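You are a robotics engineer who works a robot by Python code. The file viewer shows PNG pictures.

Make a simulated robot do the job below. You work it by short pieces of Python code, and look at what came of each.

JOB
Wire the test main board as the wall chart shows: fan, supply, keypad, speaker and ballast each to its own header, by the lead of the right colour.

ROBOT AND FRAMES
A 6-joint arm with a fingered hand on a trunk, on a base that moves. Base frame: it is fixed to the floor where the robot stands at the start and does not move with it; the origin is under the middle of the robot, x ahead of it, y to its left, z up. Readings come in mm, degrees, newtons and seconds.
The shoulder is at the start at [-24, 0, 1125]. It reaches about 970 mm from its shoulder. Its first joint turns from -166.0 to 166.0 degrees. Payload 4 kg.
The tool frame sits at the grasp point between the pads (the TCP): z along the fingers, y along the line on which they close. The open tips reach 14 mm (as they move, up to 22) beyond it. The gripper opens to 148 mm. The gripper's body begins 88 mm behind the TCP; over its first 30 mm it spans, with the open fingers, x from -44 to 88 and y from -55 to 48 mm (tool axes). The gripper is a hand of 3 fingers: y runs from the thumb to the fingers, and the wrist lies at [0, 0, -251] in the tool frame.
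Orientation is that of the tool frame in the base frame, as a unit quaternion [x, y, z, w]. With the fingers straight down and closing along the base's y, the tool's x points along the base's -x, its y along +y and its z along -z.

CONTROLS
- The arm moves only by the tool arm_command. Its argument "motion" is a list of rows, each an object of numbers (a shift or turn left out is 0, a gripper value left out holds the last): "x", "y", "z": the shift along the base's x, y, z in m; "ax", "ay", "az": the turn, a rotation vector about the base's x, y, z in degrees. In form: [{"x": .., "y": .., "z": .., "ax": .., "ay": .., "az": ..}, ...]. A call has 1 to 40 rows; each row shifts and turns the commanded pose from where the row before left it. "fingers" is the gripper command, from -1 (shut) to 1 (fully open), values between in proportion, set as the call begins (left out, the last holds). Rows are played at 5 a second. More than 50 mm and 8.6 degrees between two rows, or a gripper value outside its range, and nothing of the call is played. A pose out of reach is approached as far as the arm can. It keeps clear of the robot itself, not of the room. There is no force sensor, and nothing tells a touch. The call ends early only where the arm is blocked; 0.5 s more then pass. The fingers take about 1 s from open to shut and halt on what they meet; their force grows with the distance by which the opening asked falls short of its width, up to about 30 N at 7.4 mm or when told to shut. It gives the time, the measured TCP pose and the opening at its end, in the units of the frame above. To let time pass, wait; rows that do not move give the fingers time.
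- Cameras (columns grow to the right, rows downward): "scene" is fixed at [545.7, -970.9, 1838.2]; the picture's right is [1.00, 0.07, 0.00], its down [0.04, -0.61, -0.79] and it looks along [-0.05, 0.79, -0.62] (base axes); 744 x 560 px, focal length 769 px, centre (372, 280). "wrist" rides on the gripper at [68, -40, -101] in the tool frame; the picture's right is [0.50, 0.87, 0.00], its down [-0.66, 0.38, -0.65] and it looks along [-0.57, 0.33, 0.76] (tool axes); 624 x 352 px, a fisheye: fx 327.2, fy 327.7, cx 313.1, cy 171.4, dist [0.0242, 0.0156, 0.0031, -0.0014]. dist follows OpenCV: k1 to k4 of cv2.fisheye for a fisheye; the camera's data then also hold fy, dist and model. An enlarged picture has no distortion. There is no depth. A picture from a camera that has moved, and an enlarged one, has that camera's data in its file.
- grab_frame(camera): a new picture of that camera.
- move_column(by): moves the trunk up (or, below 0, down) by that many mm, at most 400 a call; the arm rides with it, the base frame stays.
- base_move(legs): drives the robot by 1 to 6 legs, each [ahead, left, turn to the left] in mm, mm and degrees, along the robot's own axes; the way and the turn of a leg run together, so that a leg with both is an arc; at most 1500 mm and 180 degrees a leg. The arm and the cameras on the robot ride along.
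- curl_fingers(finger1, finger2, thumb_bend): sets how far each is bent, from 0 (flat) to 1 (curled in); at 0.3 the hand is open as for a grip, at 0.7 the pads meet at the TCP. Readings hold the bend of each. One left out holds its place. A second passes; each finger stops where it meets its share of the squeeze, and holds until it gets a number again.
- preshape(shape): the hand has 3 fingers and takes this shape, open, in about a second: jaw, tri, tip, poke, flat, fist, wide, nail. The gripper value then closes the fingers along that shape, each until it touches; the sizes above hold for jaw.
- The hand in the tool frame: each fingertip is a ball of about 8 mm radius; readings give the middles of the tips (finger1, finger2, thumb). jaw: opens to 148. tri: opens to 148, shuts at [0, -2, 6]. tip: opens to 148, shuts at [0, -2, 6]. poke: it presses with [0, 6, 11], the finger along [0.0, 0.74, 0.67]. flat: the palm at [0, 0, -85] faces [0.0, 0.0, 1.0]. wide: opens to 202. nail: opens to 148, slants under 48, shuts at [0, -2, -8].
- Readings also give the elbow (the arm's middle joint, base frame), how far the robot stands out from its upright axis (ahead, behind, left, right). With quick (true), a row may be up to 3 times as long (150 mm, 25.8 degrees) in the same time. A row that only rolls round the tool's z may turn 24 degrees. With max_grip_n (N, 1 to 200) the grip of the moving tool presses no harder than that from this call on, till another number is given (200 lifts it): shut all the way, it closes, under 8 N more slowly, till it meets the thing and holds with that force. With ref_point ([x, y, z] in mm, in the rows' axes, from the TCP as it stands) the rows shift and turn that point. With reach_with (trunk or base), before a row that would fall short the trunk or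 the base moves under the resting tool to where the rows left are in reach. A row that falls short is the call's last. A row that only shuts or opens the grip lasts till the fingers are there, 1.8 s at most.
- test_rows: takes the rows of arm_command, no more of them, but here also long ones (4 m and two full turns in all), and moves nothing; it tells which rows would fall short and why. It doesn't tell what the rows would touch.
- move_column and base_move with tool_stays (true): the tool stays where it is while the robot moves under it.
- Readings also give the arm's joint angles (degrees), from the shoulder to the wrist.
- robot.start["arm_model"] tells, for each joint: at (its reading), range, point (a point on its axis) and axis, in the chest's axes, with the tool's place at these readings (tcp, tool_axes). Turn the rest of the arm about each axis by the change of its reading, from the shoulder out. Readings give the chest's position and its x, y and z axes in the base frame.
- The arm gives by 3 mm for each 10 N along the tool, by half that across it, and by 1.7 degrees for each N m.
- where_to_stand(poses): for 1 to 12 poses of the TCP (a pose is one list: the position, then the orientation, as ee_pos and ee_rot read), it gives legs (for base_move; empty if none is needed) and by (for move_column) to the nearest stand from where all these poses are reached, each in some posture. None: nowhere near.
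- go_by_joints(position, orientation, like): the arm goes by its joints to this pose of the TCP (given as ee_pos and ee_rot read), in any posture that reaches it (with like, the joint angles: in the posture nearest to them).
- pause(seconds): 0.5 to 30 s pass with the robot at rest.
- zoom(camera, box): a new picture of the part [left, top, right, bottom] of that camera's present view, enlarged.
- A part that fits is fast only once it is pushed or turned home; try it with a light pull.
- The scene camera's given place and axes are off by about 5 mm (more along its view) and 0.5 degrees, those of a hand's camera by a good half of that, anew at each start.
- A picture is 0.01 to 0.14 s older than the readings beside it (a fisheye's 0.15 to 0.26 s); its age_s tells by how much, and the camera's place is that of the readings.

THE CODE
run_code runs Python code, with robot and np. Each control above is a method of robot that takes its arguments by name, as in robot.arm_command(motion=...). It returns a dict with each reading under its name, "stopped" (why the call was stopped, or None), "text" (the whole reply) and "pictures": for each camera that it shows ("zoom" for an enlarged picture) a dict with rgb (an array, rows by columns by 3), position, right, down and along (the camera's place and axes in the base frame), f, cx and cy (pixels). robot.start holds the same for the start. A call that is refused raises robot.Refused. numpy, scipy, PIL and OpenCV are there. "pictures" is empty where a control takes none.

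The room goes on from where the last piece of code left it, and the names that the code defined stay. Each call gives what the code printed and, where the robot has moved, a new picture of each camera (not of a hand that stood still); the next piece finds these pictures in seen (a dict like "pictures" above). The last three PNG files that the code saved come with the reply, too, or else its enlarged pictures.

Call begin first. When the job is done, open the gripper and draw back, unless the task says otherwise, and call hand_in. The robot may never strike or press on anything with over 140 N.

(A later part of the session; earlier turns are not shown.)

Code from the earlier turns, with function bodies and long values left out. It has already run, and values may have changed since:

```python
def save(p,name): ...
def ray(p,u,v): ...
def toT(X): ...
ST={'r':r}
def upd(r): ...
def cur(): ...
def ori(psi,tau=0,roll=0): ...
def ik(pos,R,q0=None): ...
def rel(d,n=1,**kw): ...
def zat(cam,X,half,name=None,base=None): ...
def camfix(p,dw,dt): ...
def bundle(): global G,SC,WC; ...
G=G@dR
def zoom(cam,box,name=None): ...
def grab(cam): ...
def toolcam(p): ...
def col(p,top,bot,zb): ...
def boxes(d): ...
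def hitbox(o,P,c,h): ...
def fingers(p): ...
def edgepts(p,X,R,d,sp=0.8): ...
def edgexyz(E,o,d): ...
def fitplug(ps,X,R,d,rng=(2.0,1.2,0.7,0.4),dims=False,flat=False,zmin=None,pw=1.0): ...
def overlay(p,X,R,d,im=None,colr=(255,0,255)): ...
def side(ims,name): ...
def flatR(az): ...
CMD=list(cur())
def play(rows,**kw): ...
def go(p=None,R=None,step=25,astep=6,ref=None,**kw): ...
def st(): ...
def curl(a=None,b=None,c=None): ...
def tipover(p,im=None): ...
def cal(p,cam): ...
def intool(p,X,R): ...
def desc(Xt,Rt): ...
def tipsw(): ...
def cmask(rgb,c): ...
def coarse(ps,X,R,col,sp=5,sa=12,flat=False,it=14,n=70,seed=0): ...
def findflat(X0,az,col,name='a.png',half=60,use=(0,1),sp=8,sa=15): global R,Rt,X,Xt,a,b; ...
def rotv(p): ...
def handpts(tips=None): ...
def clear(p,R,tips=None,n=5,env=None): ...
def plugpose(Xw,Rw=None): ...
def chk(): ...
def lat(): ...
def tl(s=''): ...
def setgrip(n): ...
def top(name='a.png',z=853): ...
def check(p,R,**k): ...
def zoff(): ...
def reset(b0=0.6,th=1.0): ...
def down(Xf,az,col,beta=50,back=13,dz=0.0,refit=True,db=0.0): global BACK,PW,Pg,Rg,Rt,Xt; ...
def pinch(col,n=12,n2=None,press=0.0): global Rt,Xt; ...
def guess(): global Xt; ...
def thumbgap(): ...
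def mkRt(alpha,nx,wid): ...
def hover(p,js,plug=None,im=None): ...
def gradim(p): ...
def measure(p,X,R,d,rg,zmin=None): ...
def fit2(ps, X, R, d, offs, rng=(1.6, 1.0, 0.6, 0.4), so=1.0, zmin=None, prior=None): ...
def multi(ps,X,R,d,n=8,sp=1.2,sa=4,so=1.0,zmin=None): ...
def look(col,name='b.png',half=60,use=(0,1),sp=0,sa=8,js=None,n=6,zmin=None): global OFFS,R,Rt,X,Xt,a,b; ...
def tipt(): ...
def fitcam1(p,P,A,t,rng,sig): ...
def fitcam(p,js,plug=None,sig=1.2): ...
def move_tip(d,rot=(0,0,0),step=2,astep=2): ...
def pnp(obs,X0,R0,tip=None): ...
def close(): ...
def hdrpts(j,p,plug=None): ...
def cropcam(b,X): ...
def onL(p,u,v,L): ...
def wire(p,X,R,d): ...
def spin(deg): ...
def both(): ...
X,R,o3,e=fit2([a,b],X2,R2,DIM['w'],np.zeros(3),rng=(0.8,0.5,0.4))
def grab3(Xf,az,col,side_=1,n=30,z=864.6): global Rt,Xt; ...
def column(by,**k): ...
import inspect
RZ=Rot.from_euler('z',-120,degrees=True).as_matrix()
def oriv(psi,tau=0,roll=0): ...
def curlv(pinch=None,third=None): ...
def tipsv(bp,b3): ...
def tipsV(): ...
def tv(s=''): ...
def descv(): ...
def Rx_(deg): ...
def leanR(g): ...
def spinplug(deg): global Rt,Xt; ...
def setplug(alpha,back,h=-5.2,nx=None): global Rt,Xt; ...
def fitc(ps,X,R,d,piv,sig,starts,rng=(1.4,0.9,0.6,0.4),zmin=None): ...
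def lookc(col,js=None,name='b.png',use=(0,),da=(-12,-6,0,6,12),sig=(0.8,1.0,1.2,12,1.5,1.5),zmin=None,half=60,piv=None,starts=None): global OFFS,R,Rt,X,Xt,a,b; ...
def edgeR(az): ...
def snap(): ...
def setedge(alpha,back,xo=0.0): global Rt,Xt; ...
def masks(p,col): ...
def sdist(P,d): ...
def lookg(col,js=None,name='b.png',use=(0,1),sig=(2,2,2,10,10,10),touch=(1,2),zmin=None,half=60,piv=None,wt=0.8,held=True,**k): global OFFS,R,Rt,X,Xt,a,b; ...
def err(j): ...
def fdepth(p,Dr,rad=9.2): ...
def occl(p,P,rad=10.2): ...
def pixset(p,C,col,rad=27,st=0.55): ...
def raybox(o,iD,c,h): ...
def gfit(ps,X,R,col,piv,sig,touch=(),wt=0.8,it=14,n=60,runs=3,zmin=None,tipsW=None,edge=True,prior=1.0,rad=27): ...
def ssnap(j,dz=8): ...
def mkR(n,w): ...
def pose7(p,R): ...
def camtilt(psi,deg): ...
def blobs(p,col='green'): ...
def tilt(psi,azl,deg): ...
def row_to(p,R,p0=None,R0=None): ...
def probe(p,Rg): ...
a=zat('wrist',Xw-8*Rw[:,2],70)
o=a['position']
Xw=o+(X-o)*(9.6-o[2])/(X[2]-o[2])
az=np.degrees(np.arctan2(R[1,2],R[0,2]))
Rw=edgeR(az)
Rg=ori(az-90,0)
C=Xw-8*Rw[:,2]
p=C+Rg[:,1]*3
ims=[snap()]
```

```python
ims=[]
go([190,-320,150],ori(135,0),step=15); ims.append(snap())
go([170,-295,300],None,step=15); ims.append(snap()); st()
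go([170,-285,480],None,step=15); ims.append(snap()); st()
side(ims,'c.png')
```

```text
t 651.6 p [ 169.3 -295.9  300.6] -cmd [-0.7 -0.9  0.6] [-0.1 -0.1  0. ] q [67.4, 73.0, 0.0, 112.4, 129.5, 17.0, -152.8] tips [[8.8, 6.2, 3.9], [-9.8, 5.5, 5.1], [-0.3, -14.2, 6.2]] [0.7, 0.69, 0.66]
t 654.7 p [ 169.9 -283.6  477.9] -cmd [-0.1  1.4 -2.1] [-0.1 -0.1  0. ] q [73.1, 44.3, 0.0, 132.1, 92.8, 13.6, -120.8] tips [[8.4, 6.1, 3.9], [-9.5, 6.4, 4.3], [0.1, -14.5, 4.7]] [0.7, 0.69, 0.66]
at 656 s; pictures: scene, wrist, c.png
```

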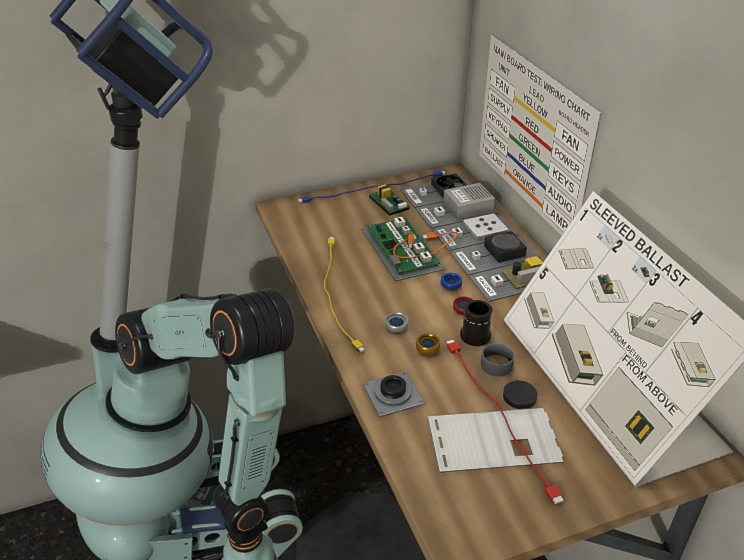

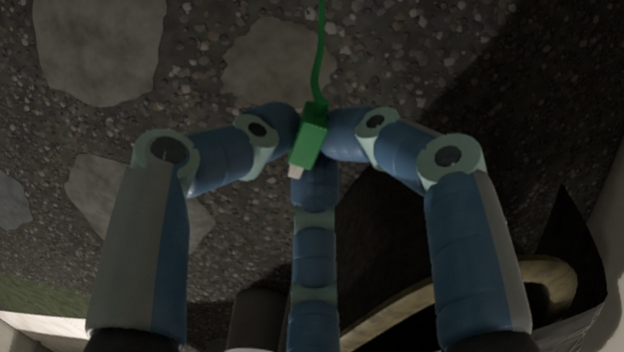

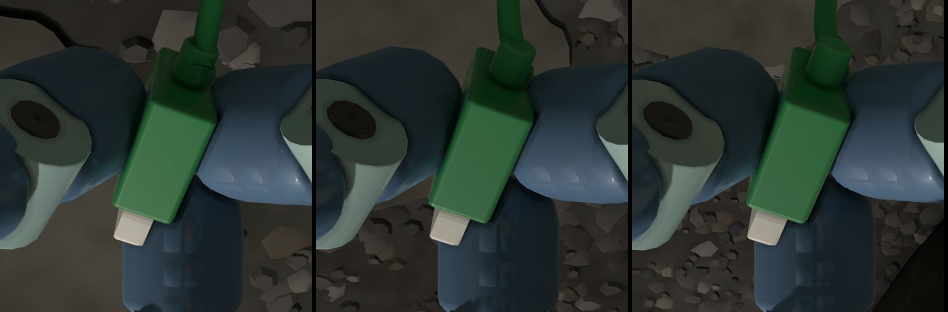

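```python
go([200,-280,700],ori(147,0),step=20); go([230,-266,1000],None,step=20); st()
column(260); st()
go([260,-240,1285],None,step=15); ims=[snap()]
go([440,-40,1285],ori(170,0),step=15); go([545,200,1285],ori(180,0),step=15); upd(robot.pause(seconds=1.5)); st(); ims.append(snap()); side(ims,'c.png')
```

```text
t 666.3 p [ 230.1 -265.1  998.9] -cmd [ 0.1  0.9 -1.1] [ 0.1  0.  -0.1] q [83.9, -10.0, 0.0, 99.0, 13.9, 89.7, -51.2] tips [[8.4, 6.1, 3.9], [-9.0, 5.9, 3.8], [0.1, -14.5, 4.7]] [0.69, 0.69, 0.66]
column None [-260.0, 57.0] [ 228.2 -265.9 1259.2]
t 670.4 p [ 228.2 -265.9 1259.2] -cmd [0. 0. 0.] [0. 0. 0.] q [74.0, -8.2, 0.0, 97.5, 8.1, 88.6, -41.4] tips [[9.0, 5.3, 4.2], [-8.4, 5.0, 4.0], [0.1, -14.5, 4.7]] [0.7, 0.69, 0.66]
t 683.0 p [ 546.8  198.5 1285.1] -cmd [ 1.8 -1.5  0.1] [ 0.  -0.3  0.2] q [-20.8, 9.7, 0.0, 65.1, -3.1, 97.0, 19.5] tips [[9.0, 5.3, 4.2], [-8.4, 5.0, 4.0], [0.1, -14.5, 4.7]] [0.7, 0.69, 0.66]
at 684 s; pictures: scene, wrist, c.png
```

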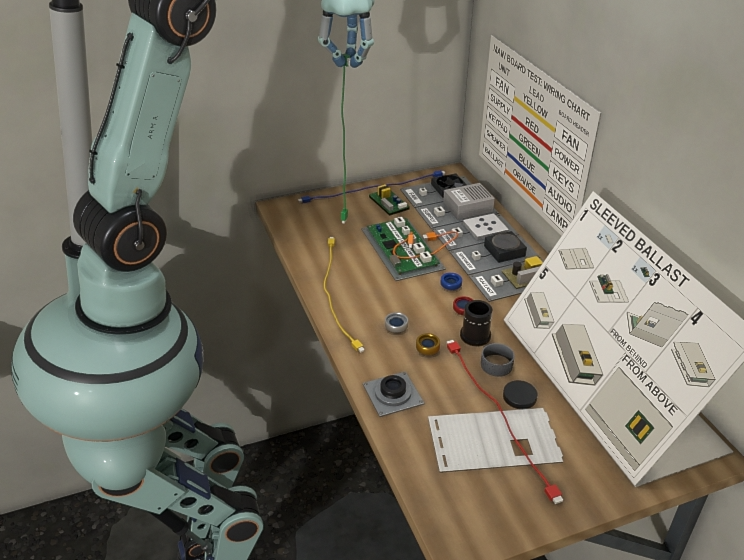

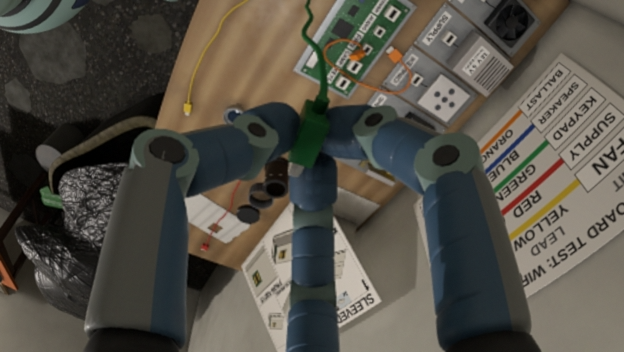

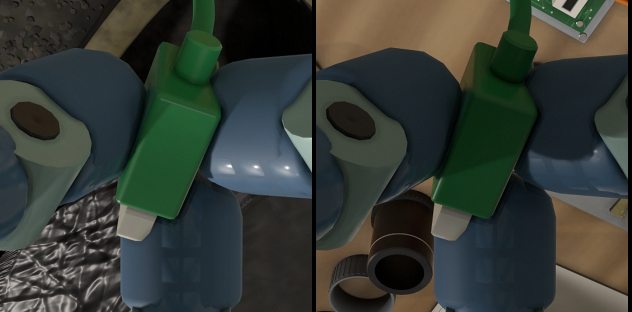

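```python
go([555,300,1262],ori(180,0),step=15); go([555,300,1222],None,step=8)
for th in np.linspace(8,80,7):
    pp=np.array([555,300-335*np.sin(np.radians(th)),868+340*np.cos(np.radians(th))]); go(pp,None,step=20)
go([555,20,900],None,step=15); st()
column(-110,tool_stays=True)
lookg('green',sig=(2,2,2,6,6,6),held=False,runs=2)
```

```text
t 701.1 p [556.6  19.  900.8] -cmd [ 1.6 -1.   0.8] [-0.1 -0.2  0.3] q [3.7, 24.6, 0.0, 109.5, 0.8, 37.2, -4.9] tips [[9.0, 5.3, 4.2], [-8.4, 5.0, 4.0], [0.1, -14.5, 4.7]] [0.7, 0.7, 0.66]
column None [-150.0, 167.0] [556.6  18.5 901.3]
gfit [(249.2, 0.0, 0.0), (241.4, 0.2, 3.4)] (415.5, 402.2, array([56.9, 73. ]))
plug [553.2  12.  896.5] nose [0.14, -0.984, 0.106] wid [-0.069, 0.097, 0.993] offs [ 0.1 -0.1 -0.1]
alpha -97.6 nx 37.6 tips in plug [[1.6, -11.8, -13.4], [0.1, -9.0, 3.7], [1.5, 9.1, -7.4]]
at 703 s; pictures: scene, wrist, b.png
```

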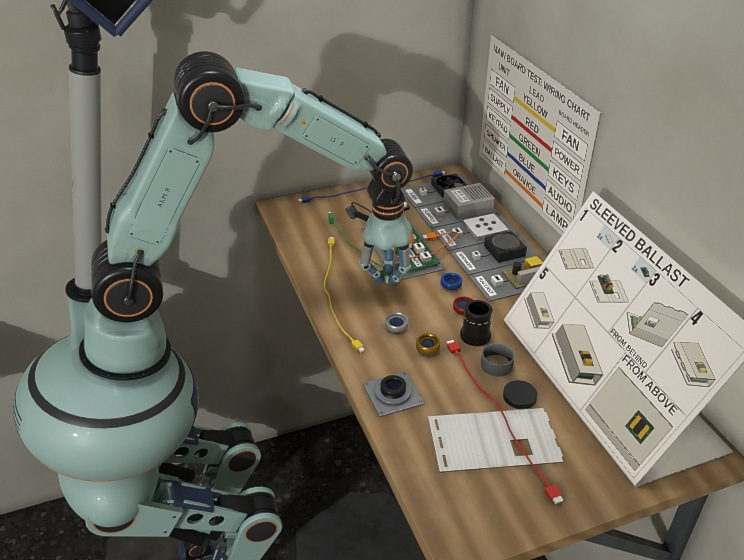

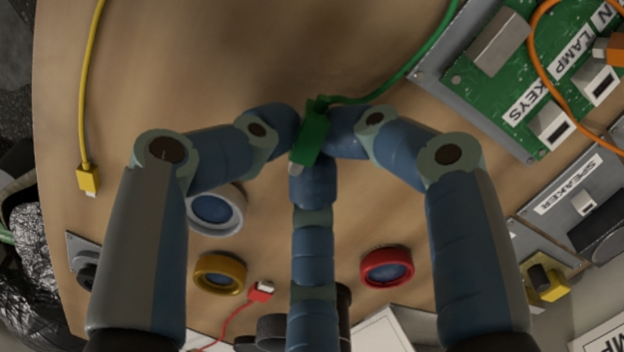

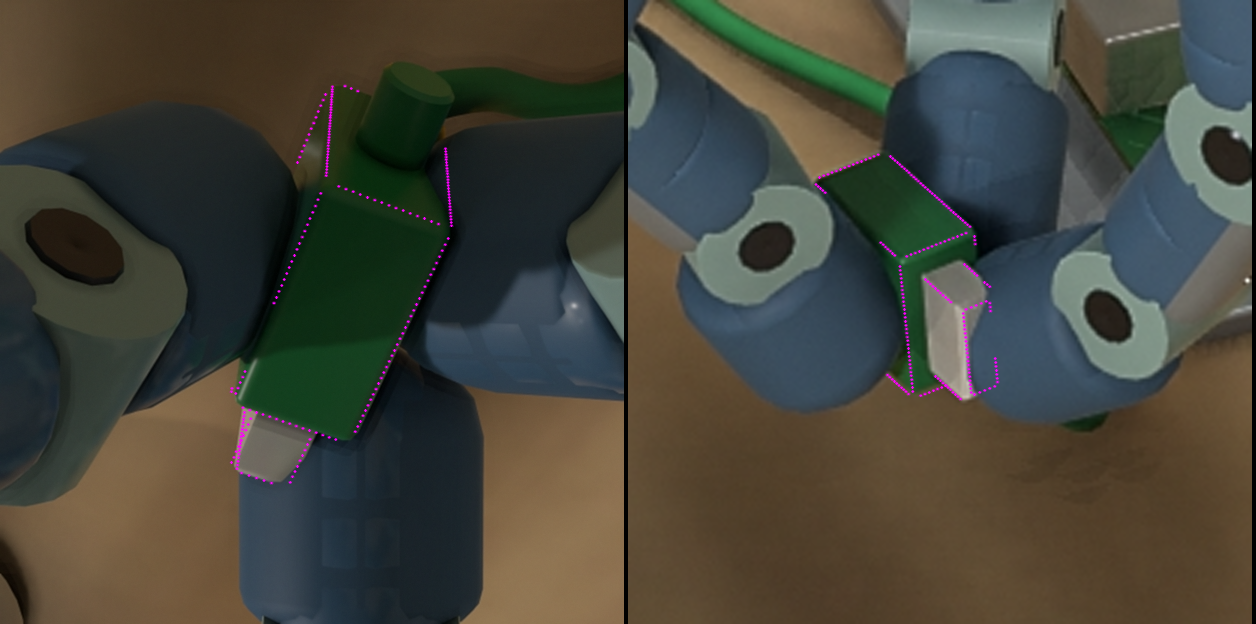

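```python
def ikm(p,Rg):
    out=[]
    for q7 in (-150,-50,50,150):
        q0=np.array([-5,25,0,85,0,70,q7],float); q,ok=ik(p,Rg,q0)
        if ok and not any(np.abs(q-o).max()<2 for o in out): out.append(q)
    return [o.round().tolist() for o in out]
PW=RZ.T@np.array([0,6,6.])
for az_ in (-82,-120,180,135):
    Rg=oriv(az_,52); P=np.array([545,40,862.]); print(az_,ikm(P-Rg@PW,Rg),clear(P-Rg@PW,Rg,tips=tipsv(0.64,0.87),n=4))
Rg=oriv(90,-30); P=G[4]+[0,0,14]; print(ikm(P-Rg@PW,Rg),clear(P-Rg@PW,Rg,tips=tipsv(0.68,0.87),n=4))
top('a.png')
```

```text
-82 [[-23.0, 25.0, 0.0, 108.0, -59.0, 71.0, -156.0]] [('f2.0', 'table', -0.5), ('f3.0', 'table', -0.5), ('f2.1', 'table', 1.8), ('f3.1', 'table', 1.8)]
-120 [[-16.0, 38.0, 0.0, 81.0, -36.0, 93.0, -151.0]] [('f2.0', 'table', -0.5), ('f3.0', 'table', -0.5), ('f2.1', 'table', 1.8), ('f3.1', 'table', 1.8)]
180 [] [('f2.2', 'usb', -7.0), ('f2.0', 'table', -0.5), ('f3.0', 'table', -0.5), ('f2.1', 'table', 1.8)]
135 [[14.0, 43.0, 0.0, 70.0, 26.0, 103.0, -96.0]] [('f2.0', 'table', -0.5), ('f3.0', 'table', -0.5), ('wr', 'sign', 1.1), ('f2.1', 'table', 1.8)]
[[-17.0, 36.0, 0.0, 70.0, -33.0, 75.0, -2.0]] [('f3.0', 'hdrs', 4.6), ('f2.0', 'hdrs', 4.6), ('f2.0', 'pcb', 20.1), ('f3.0', 'pcb', 20.1)]
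at 703 s; pictures: a.png
```

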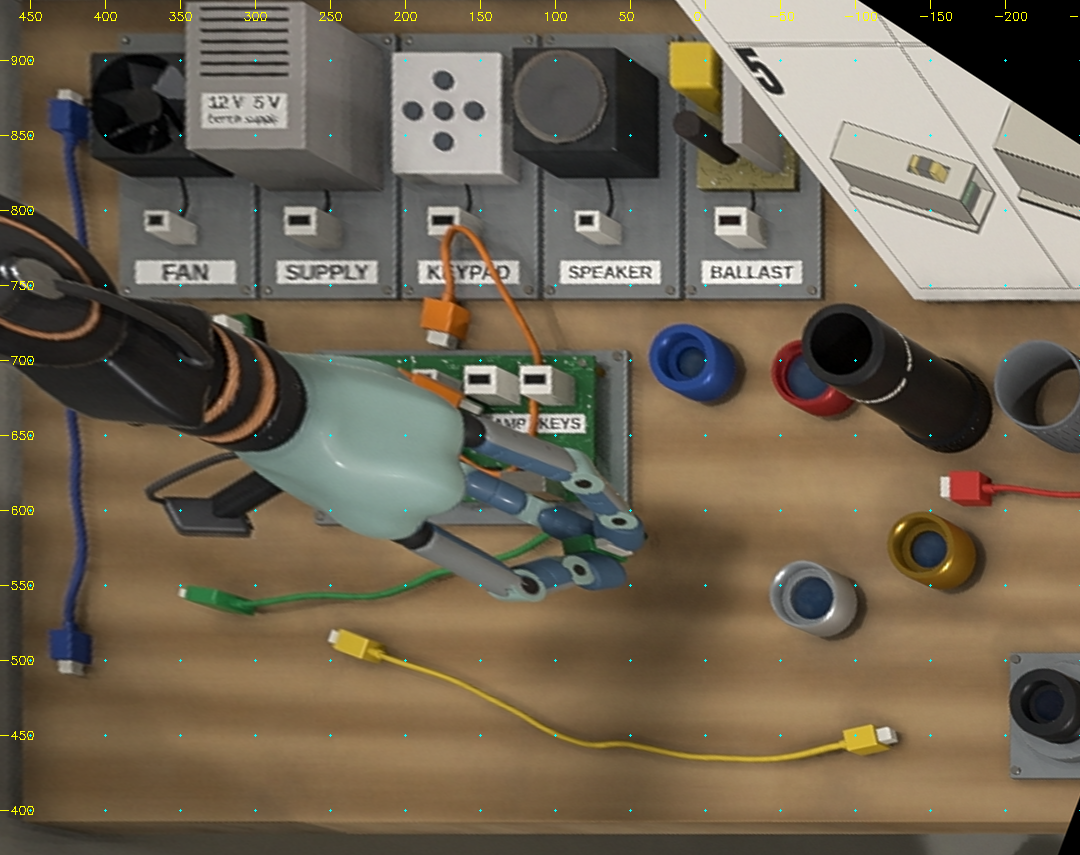

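```python
pp,Rh=plugpose([545,-8,860.3],edgeR(-85)); check(pp,Rh,n=3)
go(pp+[0,0,10],Rh,step=10); go(pp,Rh,step=3); play([{}]*4,fingers=-0.65); rel([0,0,50],3)
setgrip(30); curl(0.87,0.6,0.6); curl(0.87,0.6,0.6); curl(0.87,0.63,0.63); tv()
az=82; Xw=np.array([544,330,859.6]); Rw=edgeR(az); Rg=oriv(az,52); P=Xw-15*Rw[:,2]; print(ikm(P-Rg@PW,Rg))
go([545,150,930],oriv(130,20),ref=PW,step=25,astep=8); go(P+[0,0,35],Rg,ref=PW,step=20,astep=8); st()
Xt,Rt=intool(grab('wrist'),Xw,Rw); lookg('green',sig=(2,5,6,15,8,10),held=False,runs=2)
```

```text
ik [  9.4  17.5   0.  101.9   8.6  54.1 -12. ] True [('f2.0', 'table', 1.1), ('f3.0', 'table', 2.5), ('f1.0', 'table', 2.6)]
 t 712.4 z 909.3 off [ 2.2 -2.8  0.3] tips [[17.4, 11.2, 6.4], [-11.3, 6.6, -0.6], [-0.7, 15.4, -20.9]] gap 13.9 skew 9.0 zw [907.1 917.1]
[[-9.0, 21.0, 0.0, 116.0, 79.0, 49.0, -78.0], [-9.0, 21.0, 0.0, 116.0, -101.0, -49.0, 102.0]]
t 717.2 p [544.6 311.6 903.6] -cmd [ 2.9 -2.5  0.6] [-0.2 -0.3 -0.2] q [-8.9, 17.3, 0.0, 114.7, 74.5, 49.6, -72.1] tips [[-13.0, -8.3, -20.9], [-18.4, 9.5, 6.4], [-0.1, -13.1, -0.6]] [0.87, 0.63, 0.64]
gfit [(126.3, 0.0, 0.0), (117.6, 0.5, 1.9)] (102.2, 72.0, array([49.9, 57.8]))
plug [532.3 331.5 860.9] nose [-0.015, 0.997, 0.07] wid [-0.034, -0.071, 0.997] offs [0.1 0.2 0.3]
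alpha 42.3 nx -9.0 tips in plug [[46.6, 8.8, -42.7], [30.9, 30.0, -22.7], [39.6, 1.5, -20.4]]
at 717 s; pictures: scene, wrist, b.png
```

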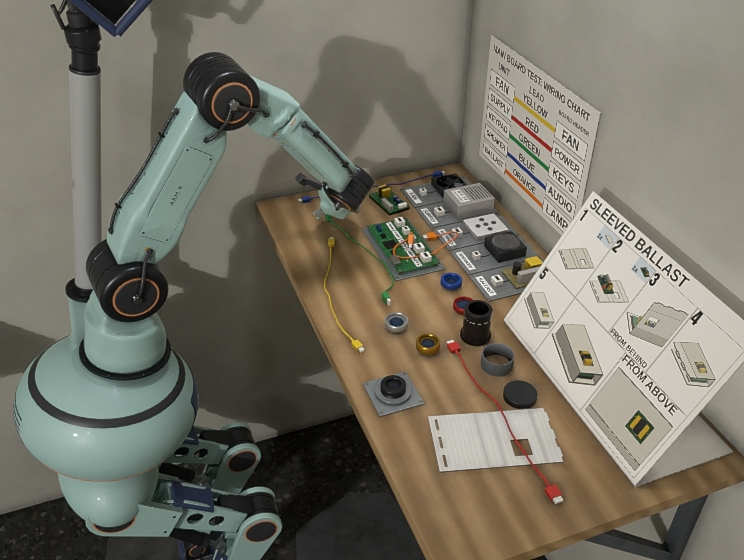

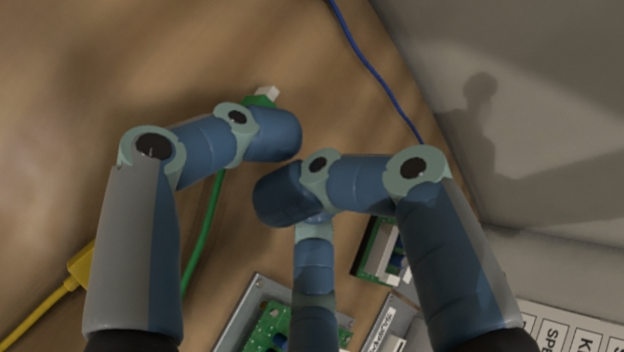

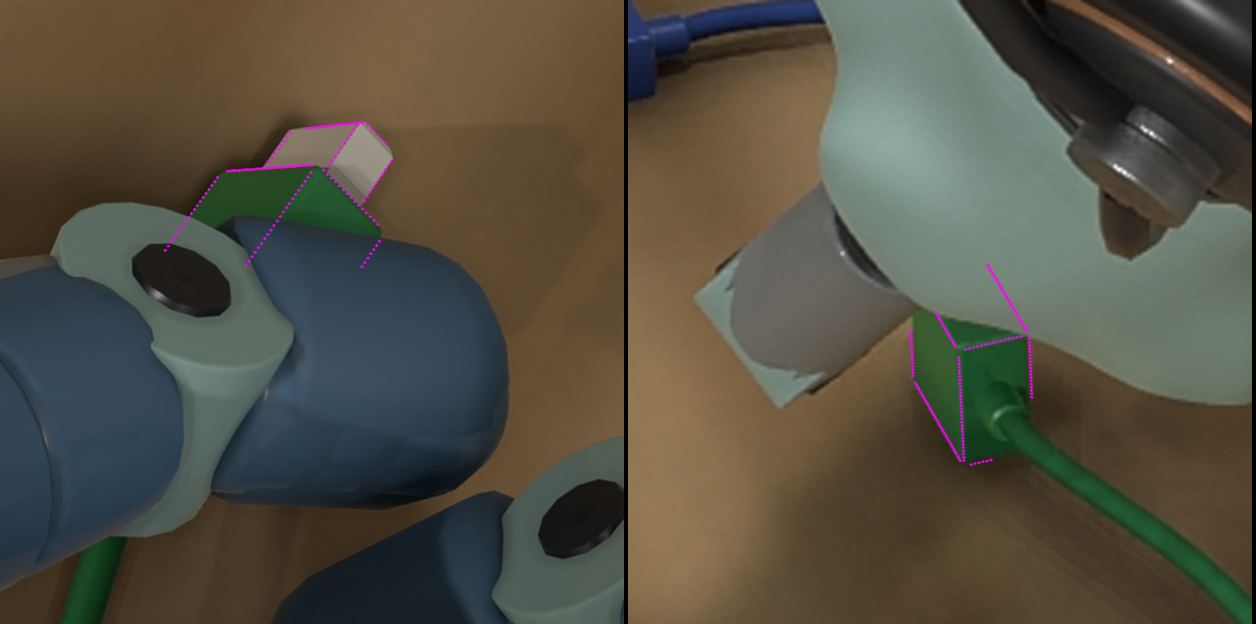

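```python
Xw,Rw=X.copy(),R.copy()
def hreset(b1,b23=0.6):
    c=clear(*CMD,tips=[[71,41,6],[-71,41,6],[0,-82,6]],n=2); assert c[0][2]>8,c
    setgrip(30); upd(robot.preshape(shape='jaw')); play([{}]*3,fingers=-0.3)
    for k in range(4):
        r=curl(b1,b23,b23)
        if abs(r['bend'][0]-b1)<0.015: break
    tv('reset')
rel([0,-20,70],3); hreset(0.87,0.58); curlv(0.63); tv()
```

```text
reset t 724.3 z 964.6 off [ 2.7 -3.9  0.2] tips [[27.9, 16.5, 6.0], [-21.0, 12.5, 0.0], [-1.3, 15.4, -21.0]] gap 33.4 skew 4.7 zw [956.6 963.3]
 t 725.2 z 964.6 off [ 2.7 -3.9  0.2] tips [[18.8, 10.3, 5.5], [-11.2, 6.9, -1.0], [-1.3, 15.4, -21.0]] gap 14.9 skew 6.4 zw [961.8 968.3]
at 725 s; pictures: scene, wrist
```

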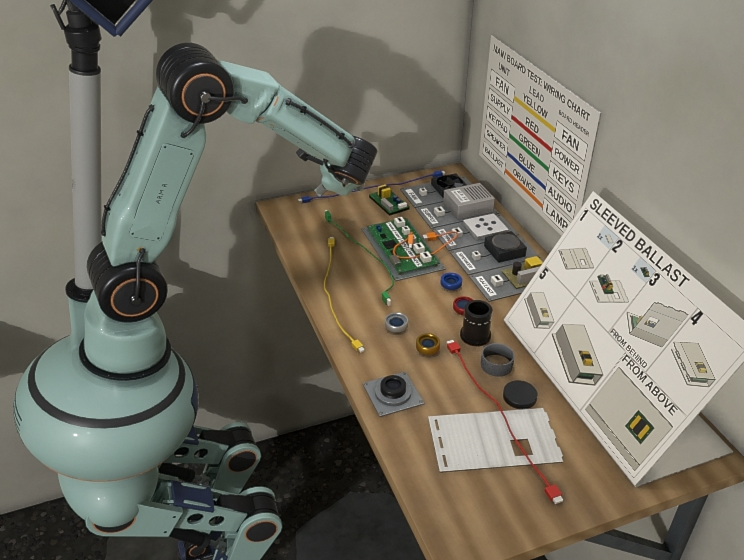

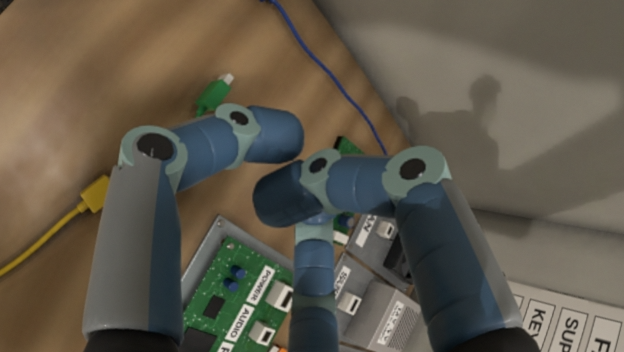

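```python
RZ=np.eye(3); PI=[0,1]; TI=2
def tipsV(): return np.array(ST['r']['fingertips'])
def tv(s=''):
    T=tipsV(); d=T[0]-T[1]
    print(s,'t',ST['r']['t'],'z',round((CMD[0]+CMD[1]@PW)[2],1),'off',cur()[0]-CMD[0],'tips',np.round(T,1).tolist(),'gap',round(np.linalg.norm(d)-16,1),'skew',round(np.degrees(np.arctan2(d[1],d[0])),1),'zw',tipsw()[:2,2])
def curlv(pinch=None,third=None): return curl(pinch,pinch,third)
def hreset(b3,bp=0.6):
    c=clear(*CMD,tips=[[71,41,6],[-71,41,6],[0,-82,6]],n=2); assert c[0][2]>8,c
    setgrip(30); upd(robot.preshape(shape='jaw')); play([{}]*3,fingers=-0.3)
    for k in range(4):
        r=curlv(bp,b3)
        if abs(r['bend'][2]-b3)<0.015: break
    tv('reset')
PW=np.array([0,6.5,6.])
Rg=ori(90,52); P=Xw-15*Rw[:,2]; print(ikm(P-Rg@PW,Rg))
go(P+[0,-10,110],ori(90,52),ref=PW,step=20,astep=8)
hreset(0.87,0.58); curlv(0.635); tv()
def snap(): return zoom('wrist',[270,85,390,205])['rgb'][::2,::2]
```

```text
[[-9.0, 23.0, 0.0, 112.0, 71.0, 54.0, 43.0]]
reset t 737.7 z 969.9 off [ 3.7 -2.4  0.6] tips [[28.2, 16.0, 5.8], [-27.8, 16.1, 6.0], [-0.1, 18.3, -18.7]] gap 40.0 skew -0.1 zw [963.3 962.8]
 t 738.9 z 969.9 off [ 3.7 -2.4  0.6] tips [[17.2, 10.8, 6.5], [-18.5, 11.6, 6.1], [-0.6, 18.1, -17.3]] gap 19.7 skew -1.3 zw [966.9 966.3]
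at 739 s; pictures: scene, wrist
```

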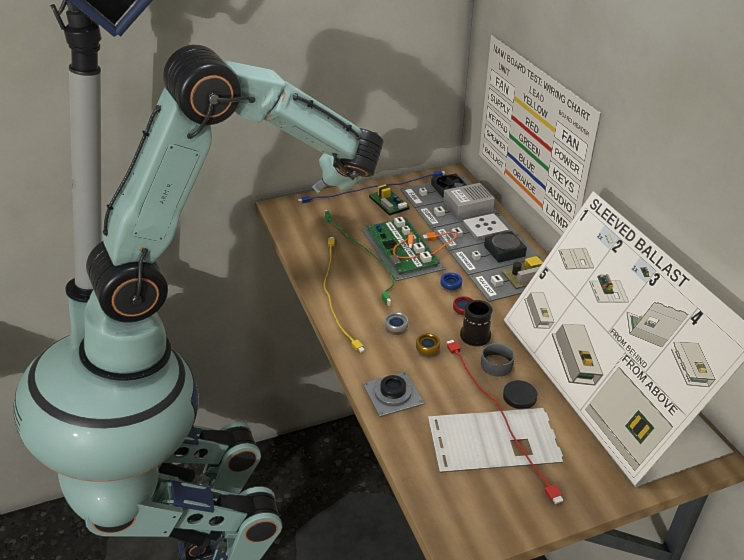

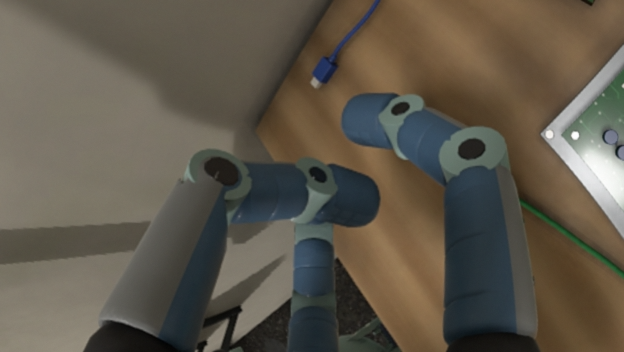

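```python
CMD[0]=CMD[0]+np.array([3.0,-2.6,0.4])
src=inspect.getsource(lookg).replace("T[1:].mean(0)","T[PI].mean(0)").replace("touch=(1,2)","touch=None").replace("    w=grab('wrist');","    touch=PI if touch is None else touch\n    w=grab('wrist');")
exec(src); LOOKG=src
curlv(None,0.84); tv()
az=np.degrees(np.arctan2(Rw[1,2],Rw[0,2])); Rg=ori(az,52); P=Xw-15*Rw[:,2]; P[2]=862
go(P+[0,0,25],Rg,ref=PW,step=15); tv()
Xt,Rt=intool(grab('wrist'),Xw,Rw); lookg('green',sig=(1.5,2,2,5,5,5),held=False,runs=1,name='a.png')
Xw,Rw=X.copy(),R.copy(); az=np.degrees(np.arctan2(Rw[1,2],Rw[0,2])); Rg=ori(az,52); P=Xw-15*Rw[:,2]; P[2]=861.5
off=a['tool'][0]-CMD[0]; go(P-0.6*off,Rg,ref=PW,step=6); tv('down')
Xt,Rt=intool(grab('wrist'),Xw,Rw); lookg('green',sig=(1,1,1,3,3,3),held=False,runs=1,use=(0,))
```

```text
t 740.1 z 970.3 off [0.7 0.2 0.2] tips [[17.2, 10.8, 6.5], [-18.5, 11.6, 6.1], [-0.1, 16.0, -17.8]] gap 19.7 skew -1.3 zw [966.9 966.3]
 t 741.7 z 887.0 off [-0.6  1.  -0.7] tips [[17.2, 10.8, 6.5], [-18.5, 11.6, 6.1], [0.0, 15.9, -16.6]] gap 19.7 skew -1.3 zw [882.6 882.2]
gfit [(126.2, 0.0, 0.0)] (174.6, 158.9, array([44.9, 36.3]))
plug [532.3 333.  860.9] nose [-0.019, 0.999, 0.049] wid [-0.045, -0.05, 0.998] offs [ 0.2 -0.2 -0.2]
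alpha 41.0 nx -0.2 tips in plug [[22.1, 17.6, -16.7], [23.4, -18.0, -17.5], [34.2, 0.9, -37.5]]
down t 743.2 z 861.7 off [0.8 0.1 0.3] tips [[17.7, 9.9, 6.0], [-17.8, 11.0, 6.1], [0.0, 15.9, -16.6]] gap 19.5 skew -1.8 zw [859.4 858.3]
gfit [(1.6, 0.0, 0.0)] (-26.2, -34.0, array([12.]))
plug [528.3 334.1 861.4] nose [-0.149, 0.986, 0.08] wid [0.286, -0.035, 0.958] offs [0. 0. 0.]
alpha 42.9 nx -7.2 tips in plug [[4.9, 19.3, -21.6], [-6.1, -14.2, -17.8], [9.6, -3.1, -39.8]]
at 743 s; pictures: scene, wrist, a.png, b.png
```

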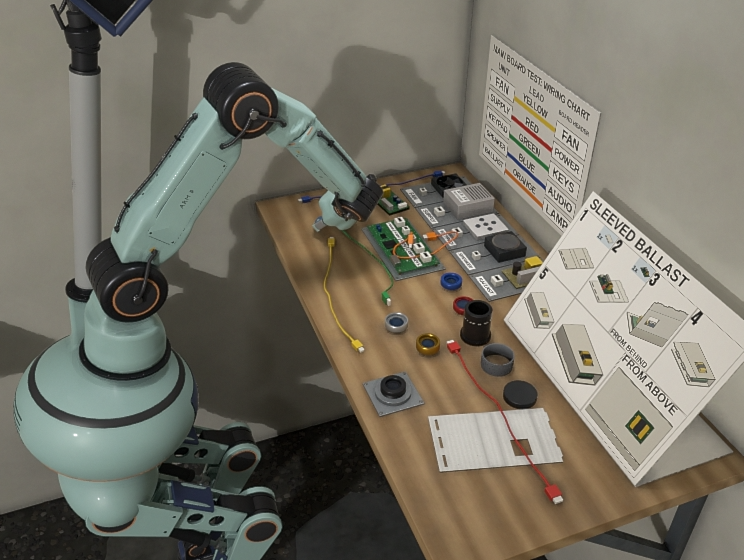

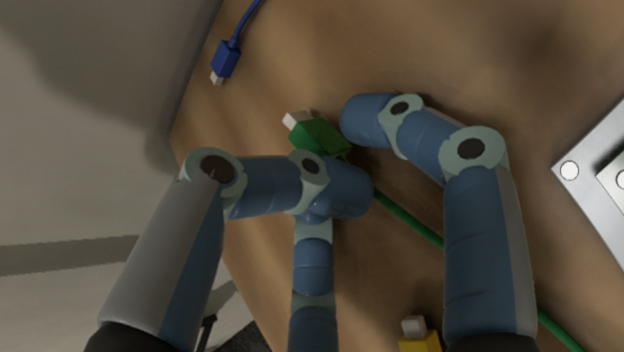

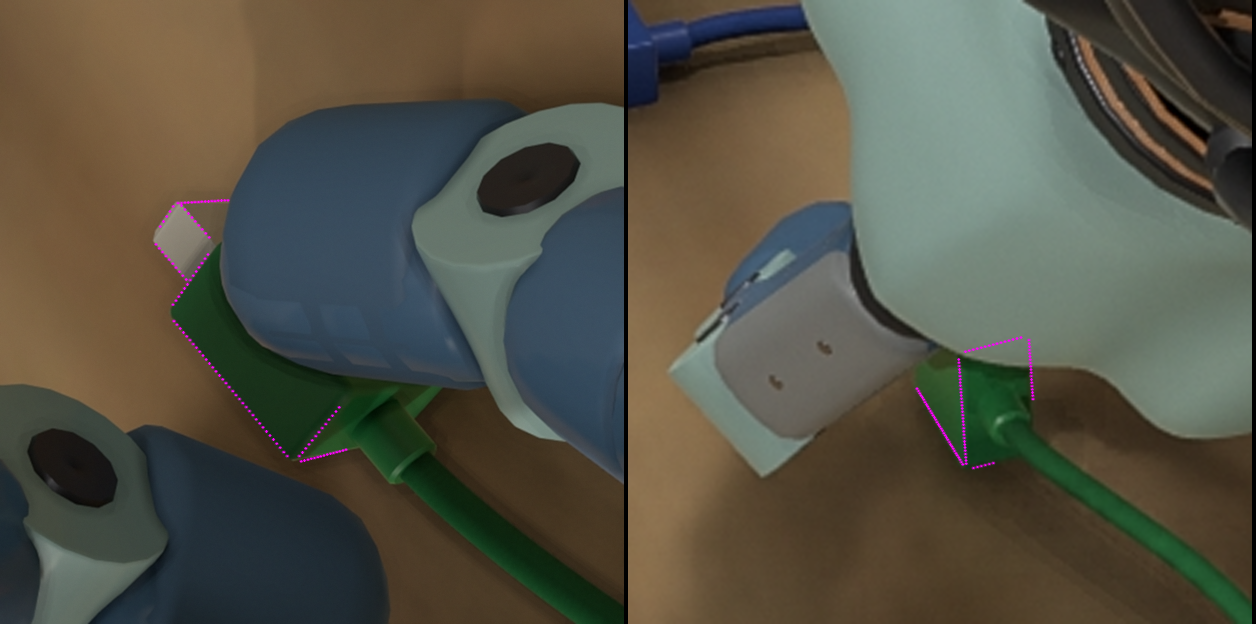

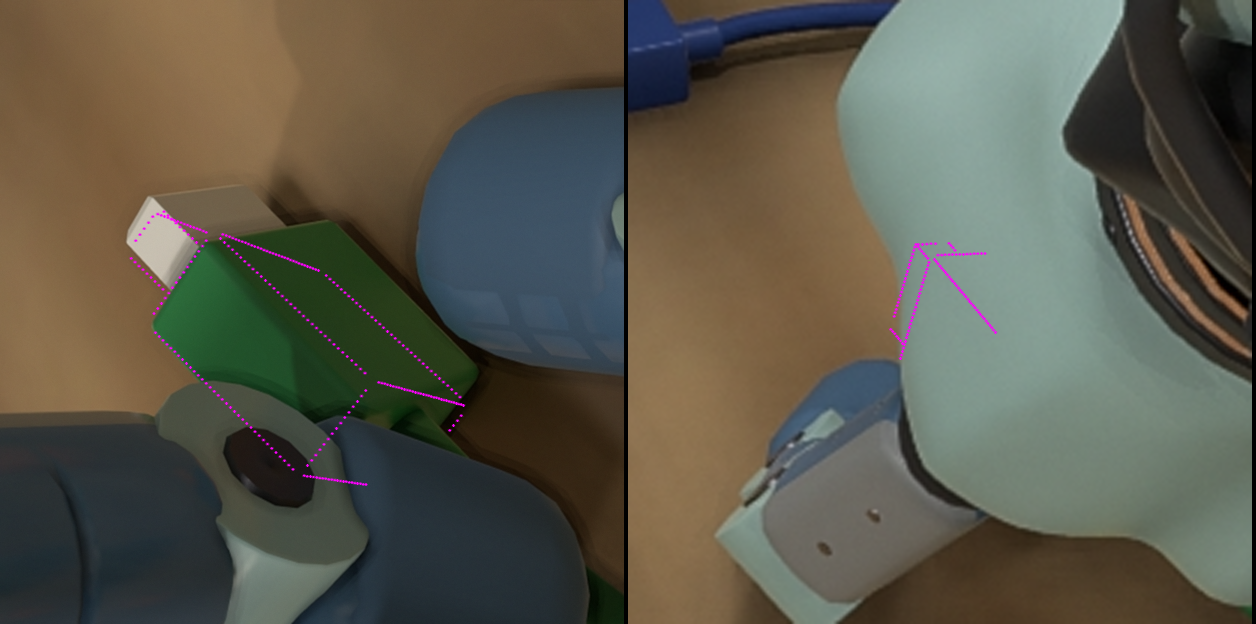

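```python
w=grab('wrist'); tp,tR=w['tool']
for uv in ((311,166),(220,170)):
    o,d=ray(w,*uv); o=(o-tp)@tR; d=d@tR; print(o+d*(10-o[0])/d[0])
def fjoints(t,az):
    e=np.array([np.cos(np.radians(az)),np.sin(np.radians(az)),0]); t=np.array(t,float); r=t@e; rs=[-28,-16,0,23,82]; Z=np.array([0,0,1.])
    j1=t+e*np.interp(r,rs,[21,23,21,16,-5])+Z*np.interp(r,rs,[11,-2,-11,-17,-23]); j2=e*np.interp(r,rs,[28,36,44,51.5,66.5])+Z*np.interp(r,rs,[-34,-36,-39,-42,-48])
    if r>5 and t[2]<-4: j1=t+e*23+Z*-3; j2=e*(r+42)+Z*-40
    return t,j1,j2,e*37+Z*-85
def fingers(p):
    if 'tips' not in p: return []
    tp,tR=p['tool']; out=[]
    for t,az in zip(p['tips'],(30,150,-90)):
        J=fjoints(t,az)
        for a_,b_ in zip(J[:3],J[1:]): out.append((tp+tR@a_,tp+tR@b_))
    return out
print(fjoints(ST['r']['fingertips'][2],-90))
MASKS=inspect.getsource(masks).replace("'green':(H>55)&(H<82)&(S>90)&(V>12)","'green':(H>38)&(H<82)&(S>100)&(V>12)"); exec(MASKS)
Xt,Rt=intool(grab('wrist'),Xw,Rw); lookg('green',sig=(1,1,1,3,3,3),held=False,runs=1,use=(0,),name='a.png')
```

```text
[ 10.   -8.1 -22.5]
[ 10.  -34.5 -40. ]
(array([  0. ,  15.9, -16.6]), array([  0. ,  -7.1, -18.7]), array([  0., -36., -36.]), array([  0., -37., -85.]))
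gfit [(139.4, 0.0, 0.0)] (262.7, 256.2, array([64.4]))
plug [531.1 334.3 862.6] nose [-0.015, 0.983, 0.181] wid [-0.003, -0.181, 0.983] offs [0. 0. 0.]
alpha 48.6 nx 0.4 tips in plug [[-0.2, 19.7, -19.1], [-0.8, -15.7, -20.2], [12.9, 2.3, -38.7]]
at 743 s; pictures: a.png
```

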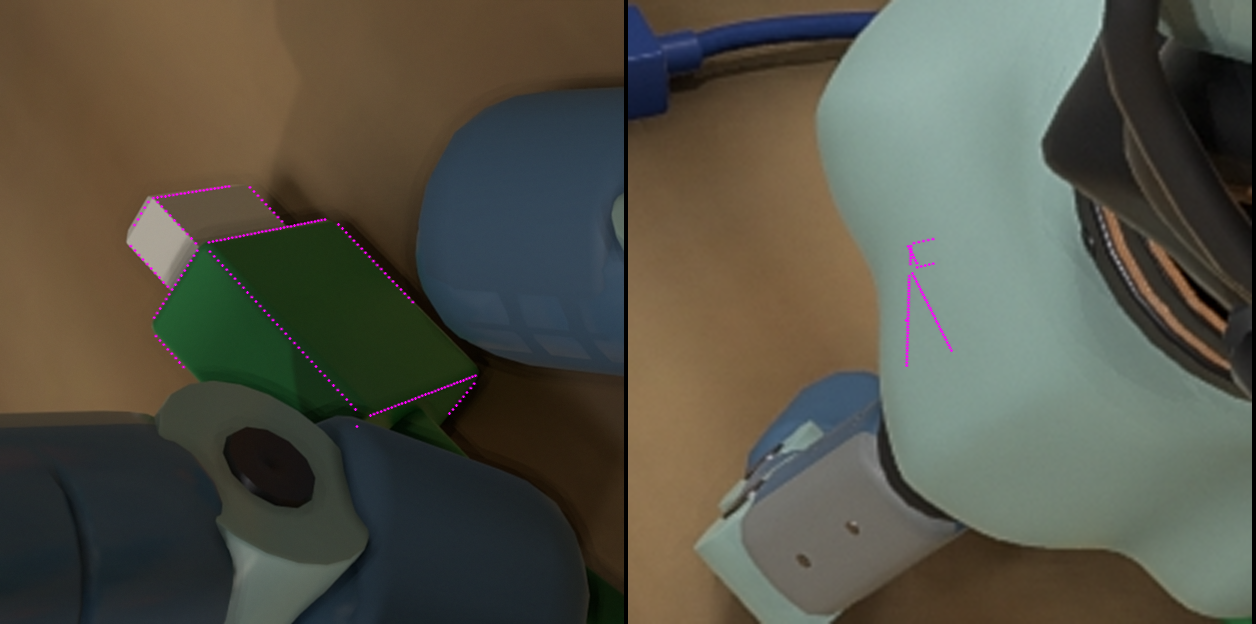

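```python
rel([-0.8,1.5,0],1); ims=[snap()]
setgrip(14); curlv(0.71); tv('curl'); upd(robot.pause(seconds=0.7)); tv(); ims.append(snap())
rel([0,0,6],2); tv(); rel([0,0,30],3); tv(); ims.append(snap()); side(ims,'c.png')
Xt=Xt+np.array([1.5,-2,0]); lookg('green',sig=(2,2,2,8,10,8),runs=2)
```

```text
curl t 746.2 z 861.7 off [ 0.  -0.7 -0.4] tips [[12.6, 4.3, 8.0], [-9.3, 5.1, 7.5], [-0.8, 15.2, -18.2]] gap 5.9 skew -2.1 zw [861.8 861.4]
 t 747.1 z 861.7 off [-0.1 -0.6 -0.4] tips [[12.6, 4.3, 8.0], [-8.1, 5.1, 6.9], [0.1, 16.2, -18.4]] gap 4.7 skew -2.2 zw [861.8 861.8]
 t 747.9 z 867.7 off [-0.   0.4  0.1] tips [[12.6, 4.3, 8.0], [-8.1, 5.1, 6.9], [0.1, 16.2, -18.4]] gap 4.7 skew -2.2 zw [868.3 868.3]
 t 748.9 z 897.7 off [ 0.4 -0.5  1.4] tips [[12.6, 4.3, 8.0], [-8.1, 5.1, 6.9], [0.1, 16.2, -18.4]] gap 4.7 skew -2.2 zw [899.6 899.6]
gfit [(128.9, 0.0, 0.0), (128.6, 0.2, 0.4)] (242.4, 232.2, array([58.4,  1.3]))
plug [529.9 341.2 898.5] nose [-0.178, 0.975, 0.131] wid [0.058, -0.123, 0.991] offs [-0.5  0.2  0. ]
alpha 45.9 nx -9.0 tips in plug [[3.5, 11.4, -21.3], [2.5, -9.3, -19.4], [13.2, -5.8, -45.9]]
at 749 s; pictures: scene, wrist, c.png, b.png
```

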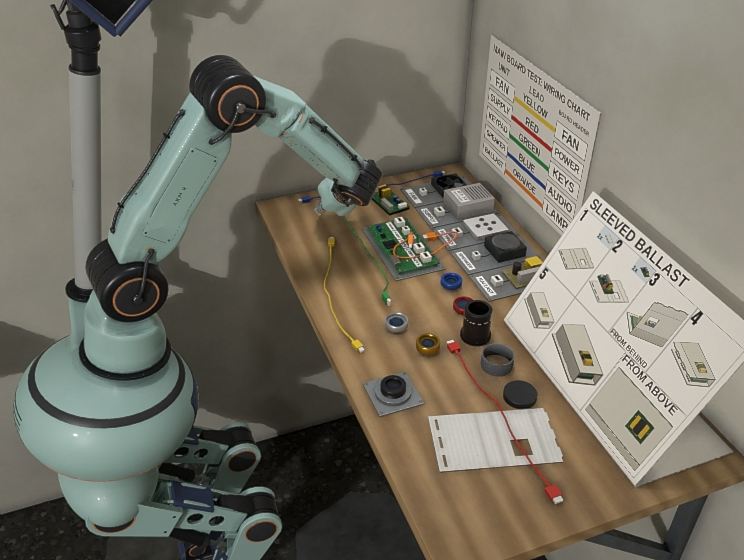

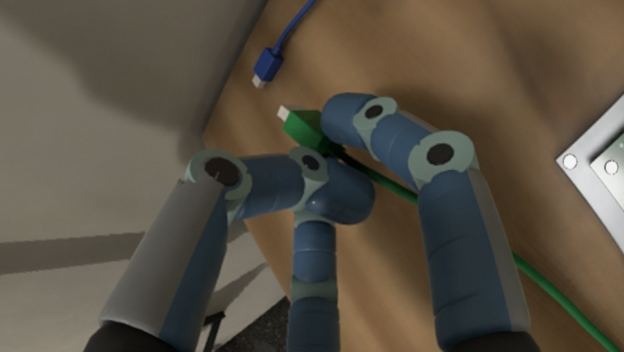

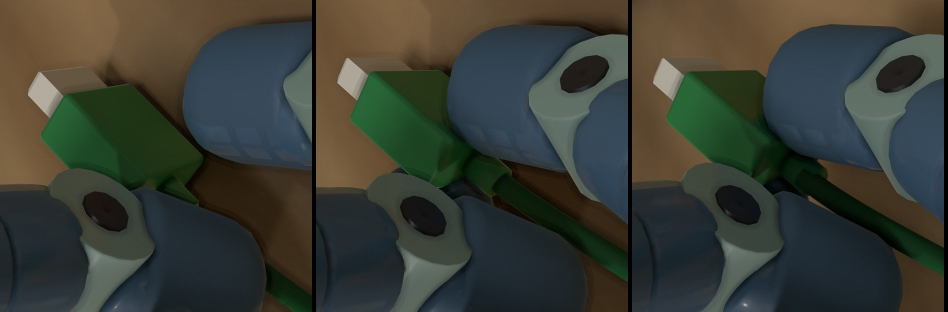

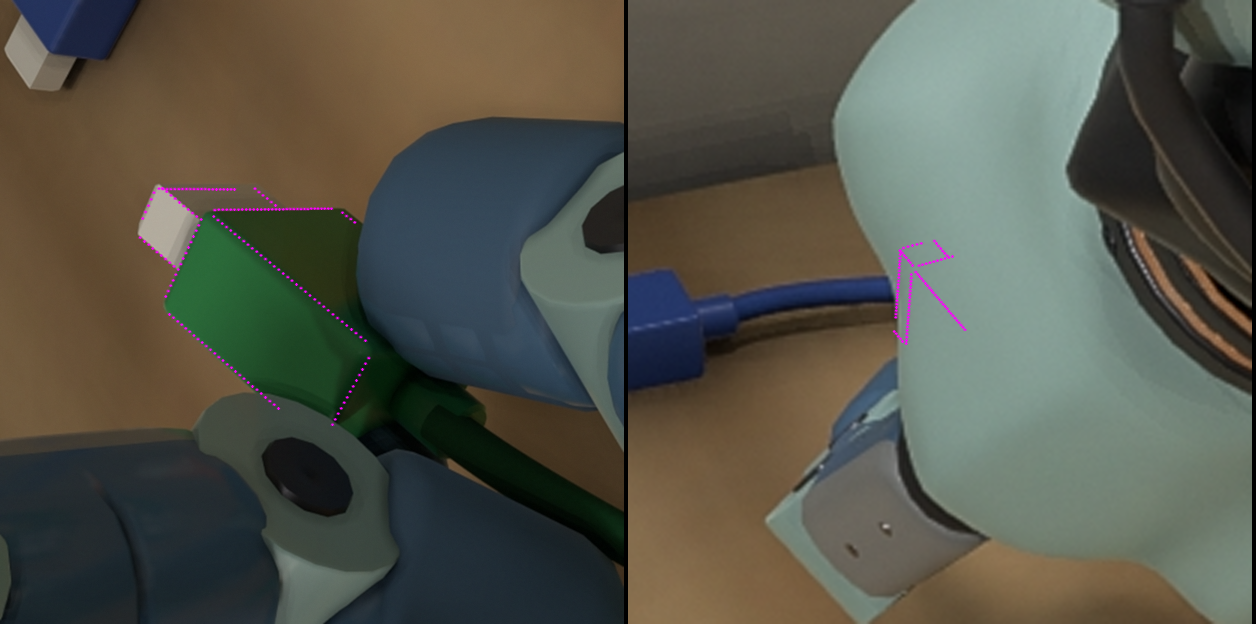

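```python
rel([0,0,-30],3); rel([0,0,-6.5],2); tv()
curlv(0.64); tv('open')
lookg('green',sig=(2,2,2,8,8,8),runs=1,use=(0,),held=False,name='a.png')
T=tipsV(); mid=(T[:2].mean(0)+[0,-4.5,1.5]-Xt)@Rt; print('mid at closing',mid)
d=R@(np.array([0,0,-15.])-mid); d[2]=0; print(d); assert np.linalg.norm(d)<9
rel(d,2); ims=[snap()]
setgrip(14); curlv(0.71); tv('curl'); upd(robot.pause(seconds=0.5)); ims.append(snap())
rel([0,0,6],2); rel([0,0,30],3); tv(); ims.append(snap()); side(ims,'c.png')
Xt=Xt-(d@CMD[1]); lookg('green',sig=(2,2,2,8,10,8),runs=2,use=(0,))
```

```text
t 750.8 z 861.2 off [-1.   0.7 -1.2] tips [[12.6, 4.3, 8.0], [-8.1, 5.1, 6.9], [0.1, 16.2, -18.4]] gap 4.7 skew -2.2 zw [860.5 860.5]
open t 752.1 z 861.2 off [-1.   0.6 -1.1] tips [[15.1, 9.8, 6.0], [-17.2, 9.0, 6.1], [-0.4, 16.3, -16.3]] gap 16.3 skew 1.4 zw [857.5 858. ]
gfit [(168.4, 0.0, 0.0)] (355.9, 347.1, array([64.7]))
plug [529.4 340.8 861.4] nose [-0.176, 0.979, 0.102] wid [0.027, -0.099, 0.995] offs [0. 0. 0.]
alpha 44.2 nx -8.9 tips in plug [[-0.4, 12.8, -26.1], [-0.7, -19.0, -20.5], [10.0, -6.0, -44.0]]
mid at closing [  1.6  -2.5 -19.2]
[1.7 4.7 0. ]
curl t 755.0 z 861.2 off [-0.8  0.8 -0.7] tips [[12.1, 7.5, 8.4], [-9.2, 1.8, 6.4], [0.6, 16.4, -20.2]] gap 6.1 skew 15.0 zw [858.2 863.9]
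 t 757.5 z 897.2 off [-1.1 -0.3 -0.4] tips [[14.7, 9.9, 8.9], [-5.8, 2.2, 6.9], [-0.3, 15.5, -19.3]] gap 6.0 skew 20.6 zw [892.3 899.6]
gfit [(145.9, 0.0, 0.0), (141.1, 2.0, 4.5)] (265.4, 257.7, array([69.1]))
plug [536.7 343.2 896.4] nose [0.068, 0.997, 0.041] wid [0.444, -0.067, 0.893] offs [0. 0. 0.]
alpha 40.5 nx 5.2 tips in plug [[3.0, 12.7, -18.0], [0.1, -9.0, -16.4], [9.9, -4.9, -44.4]]
at 758 s; pictures: scene, wrist, a.png, c.png, b.png
```

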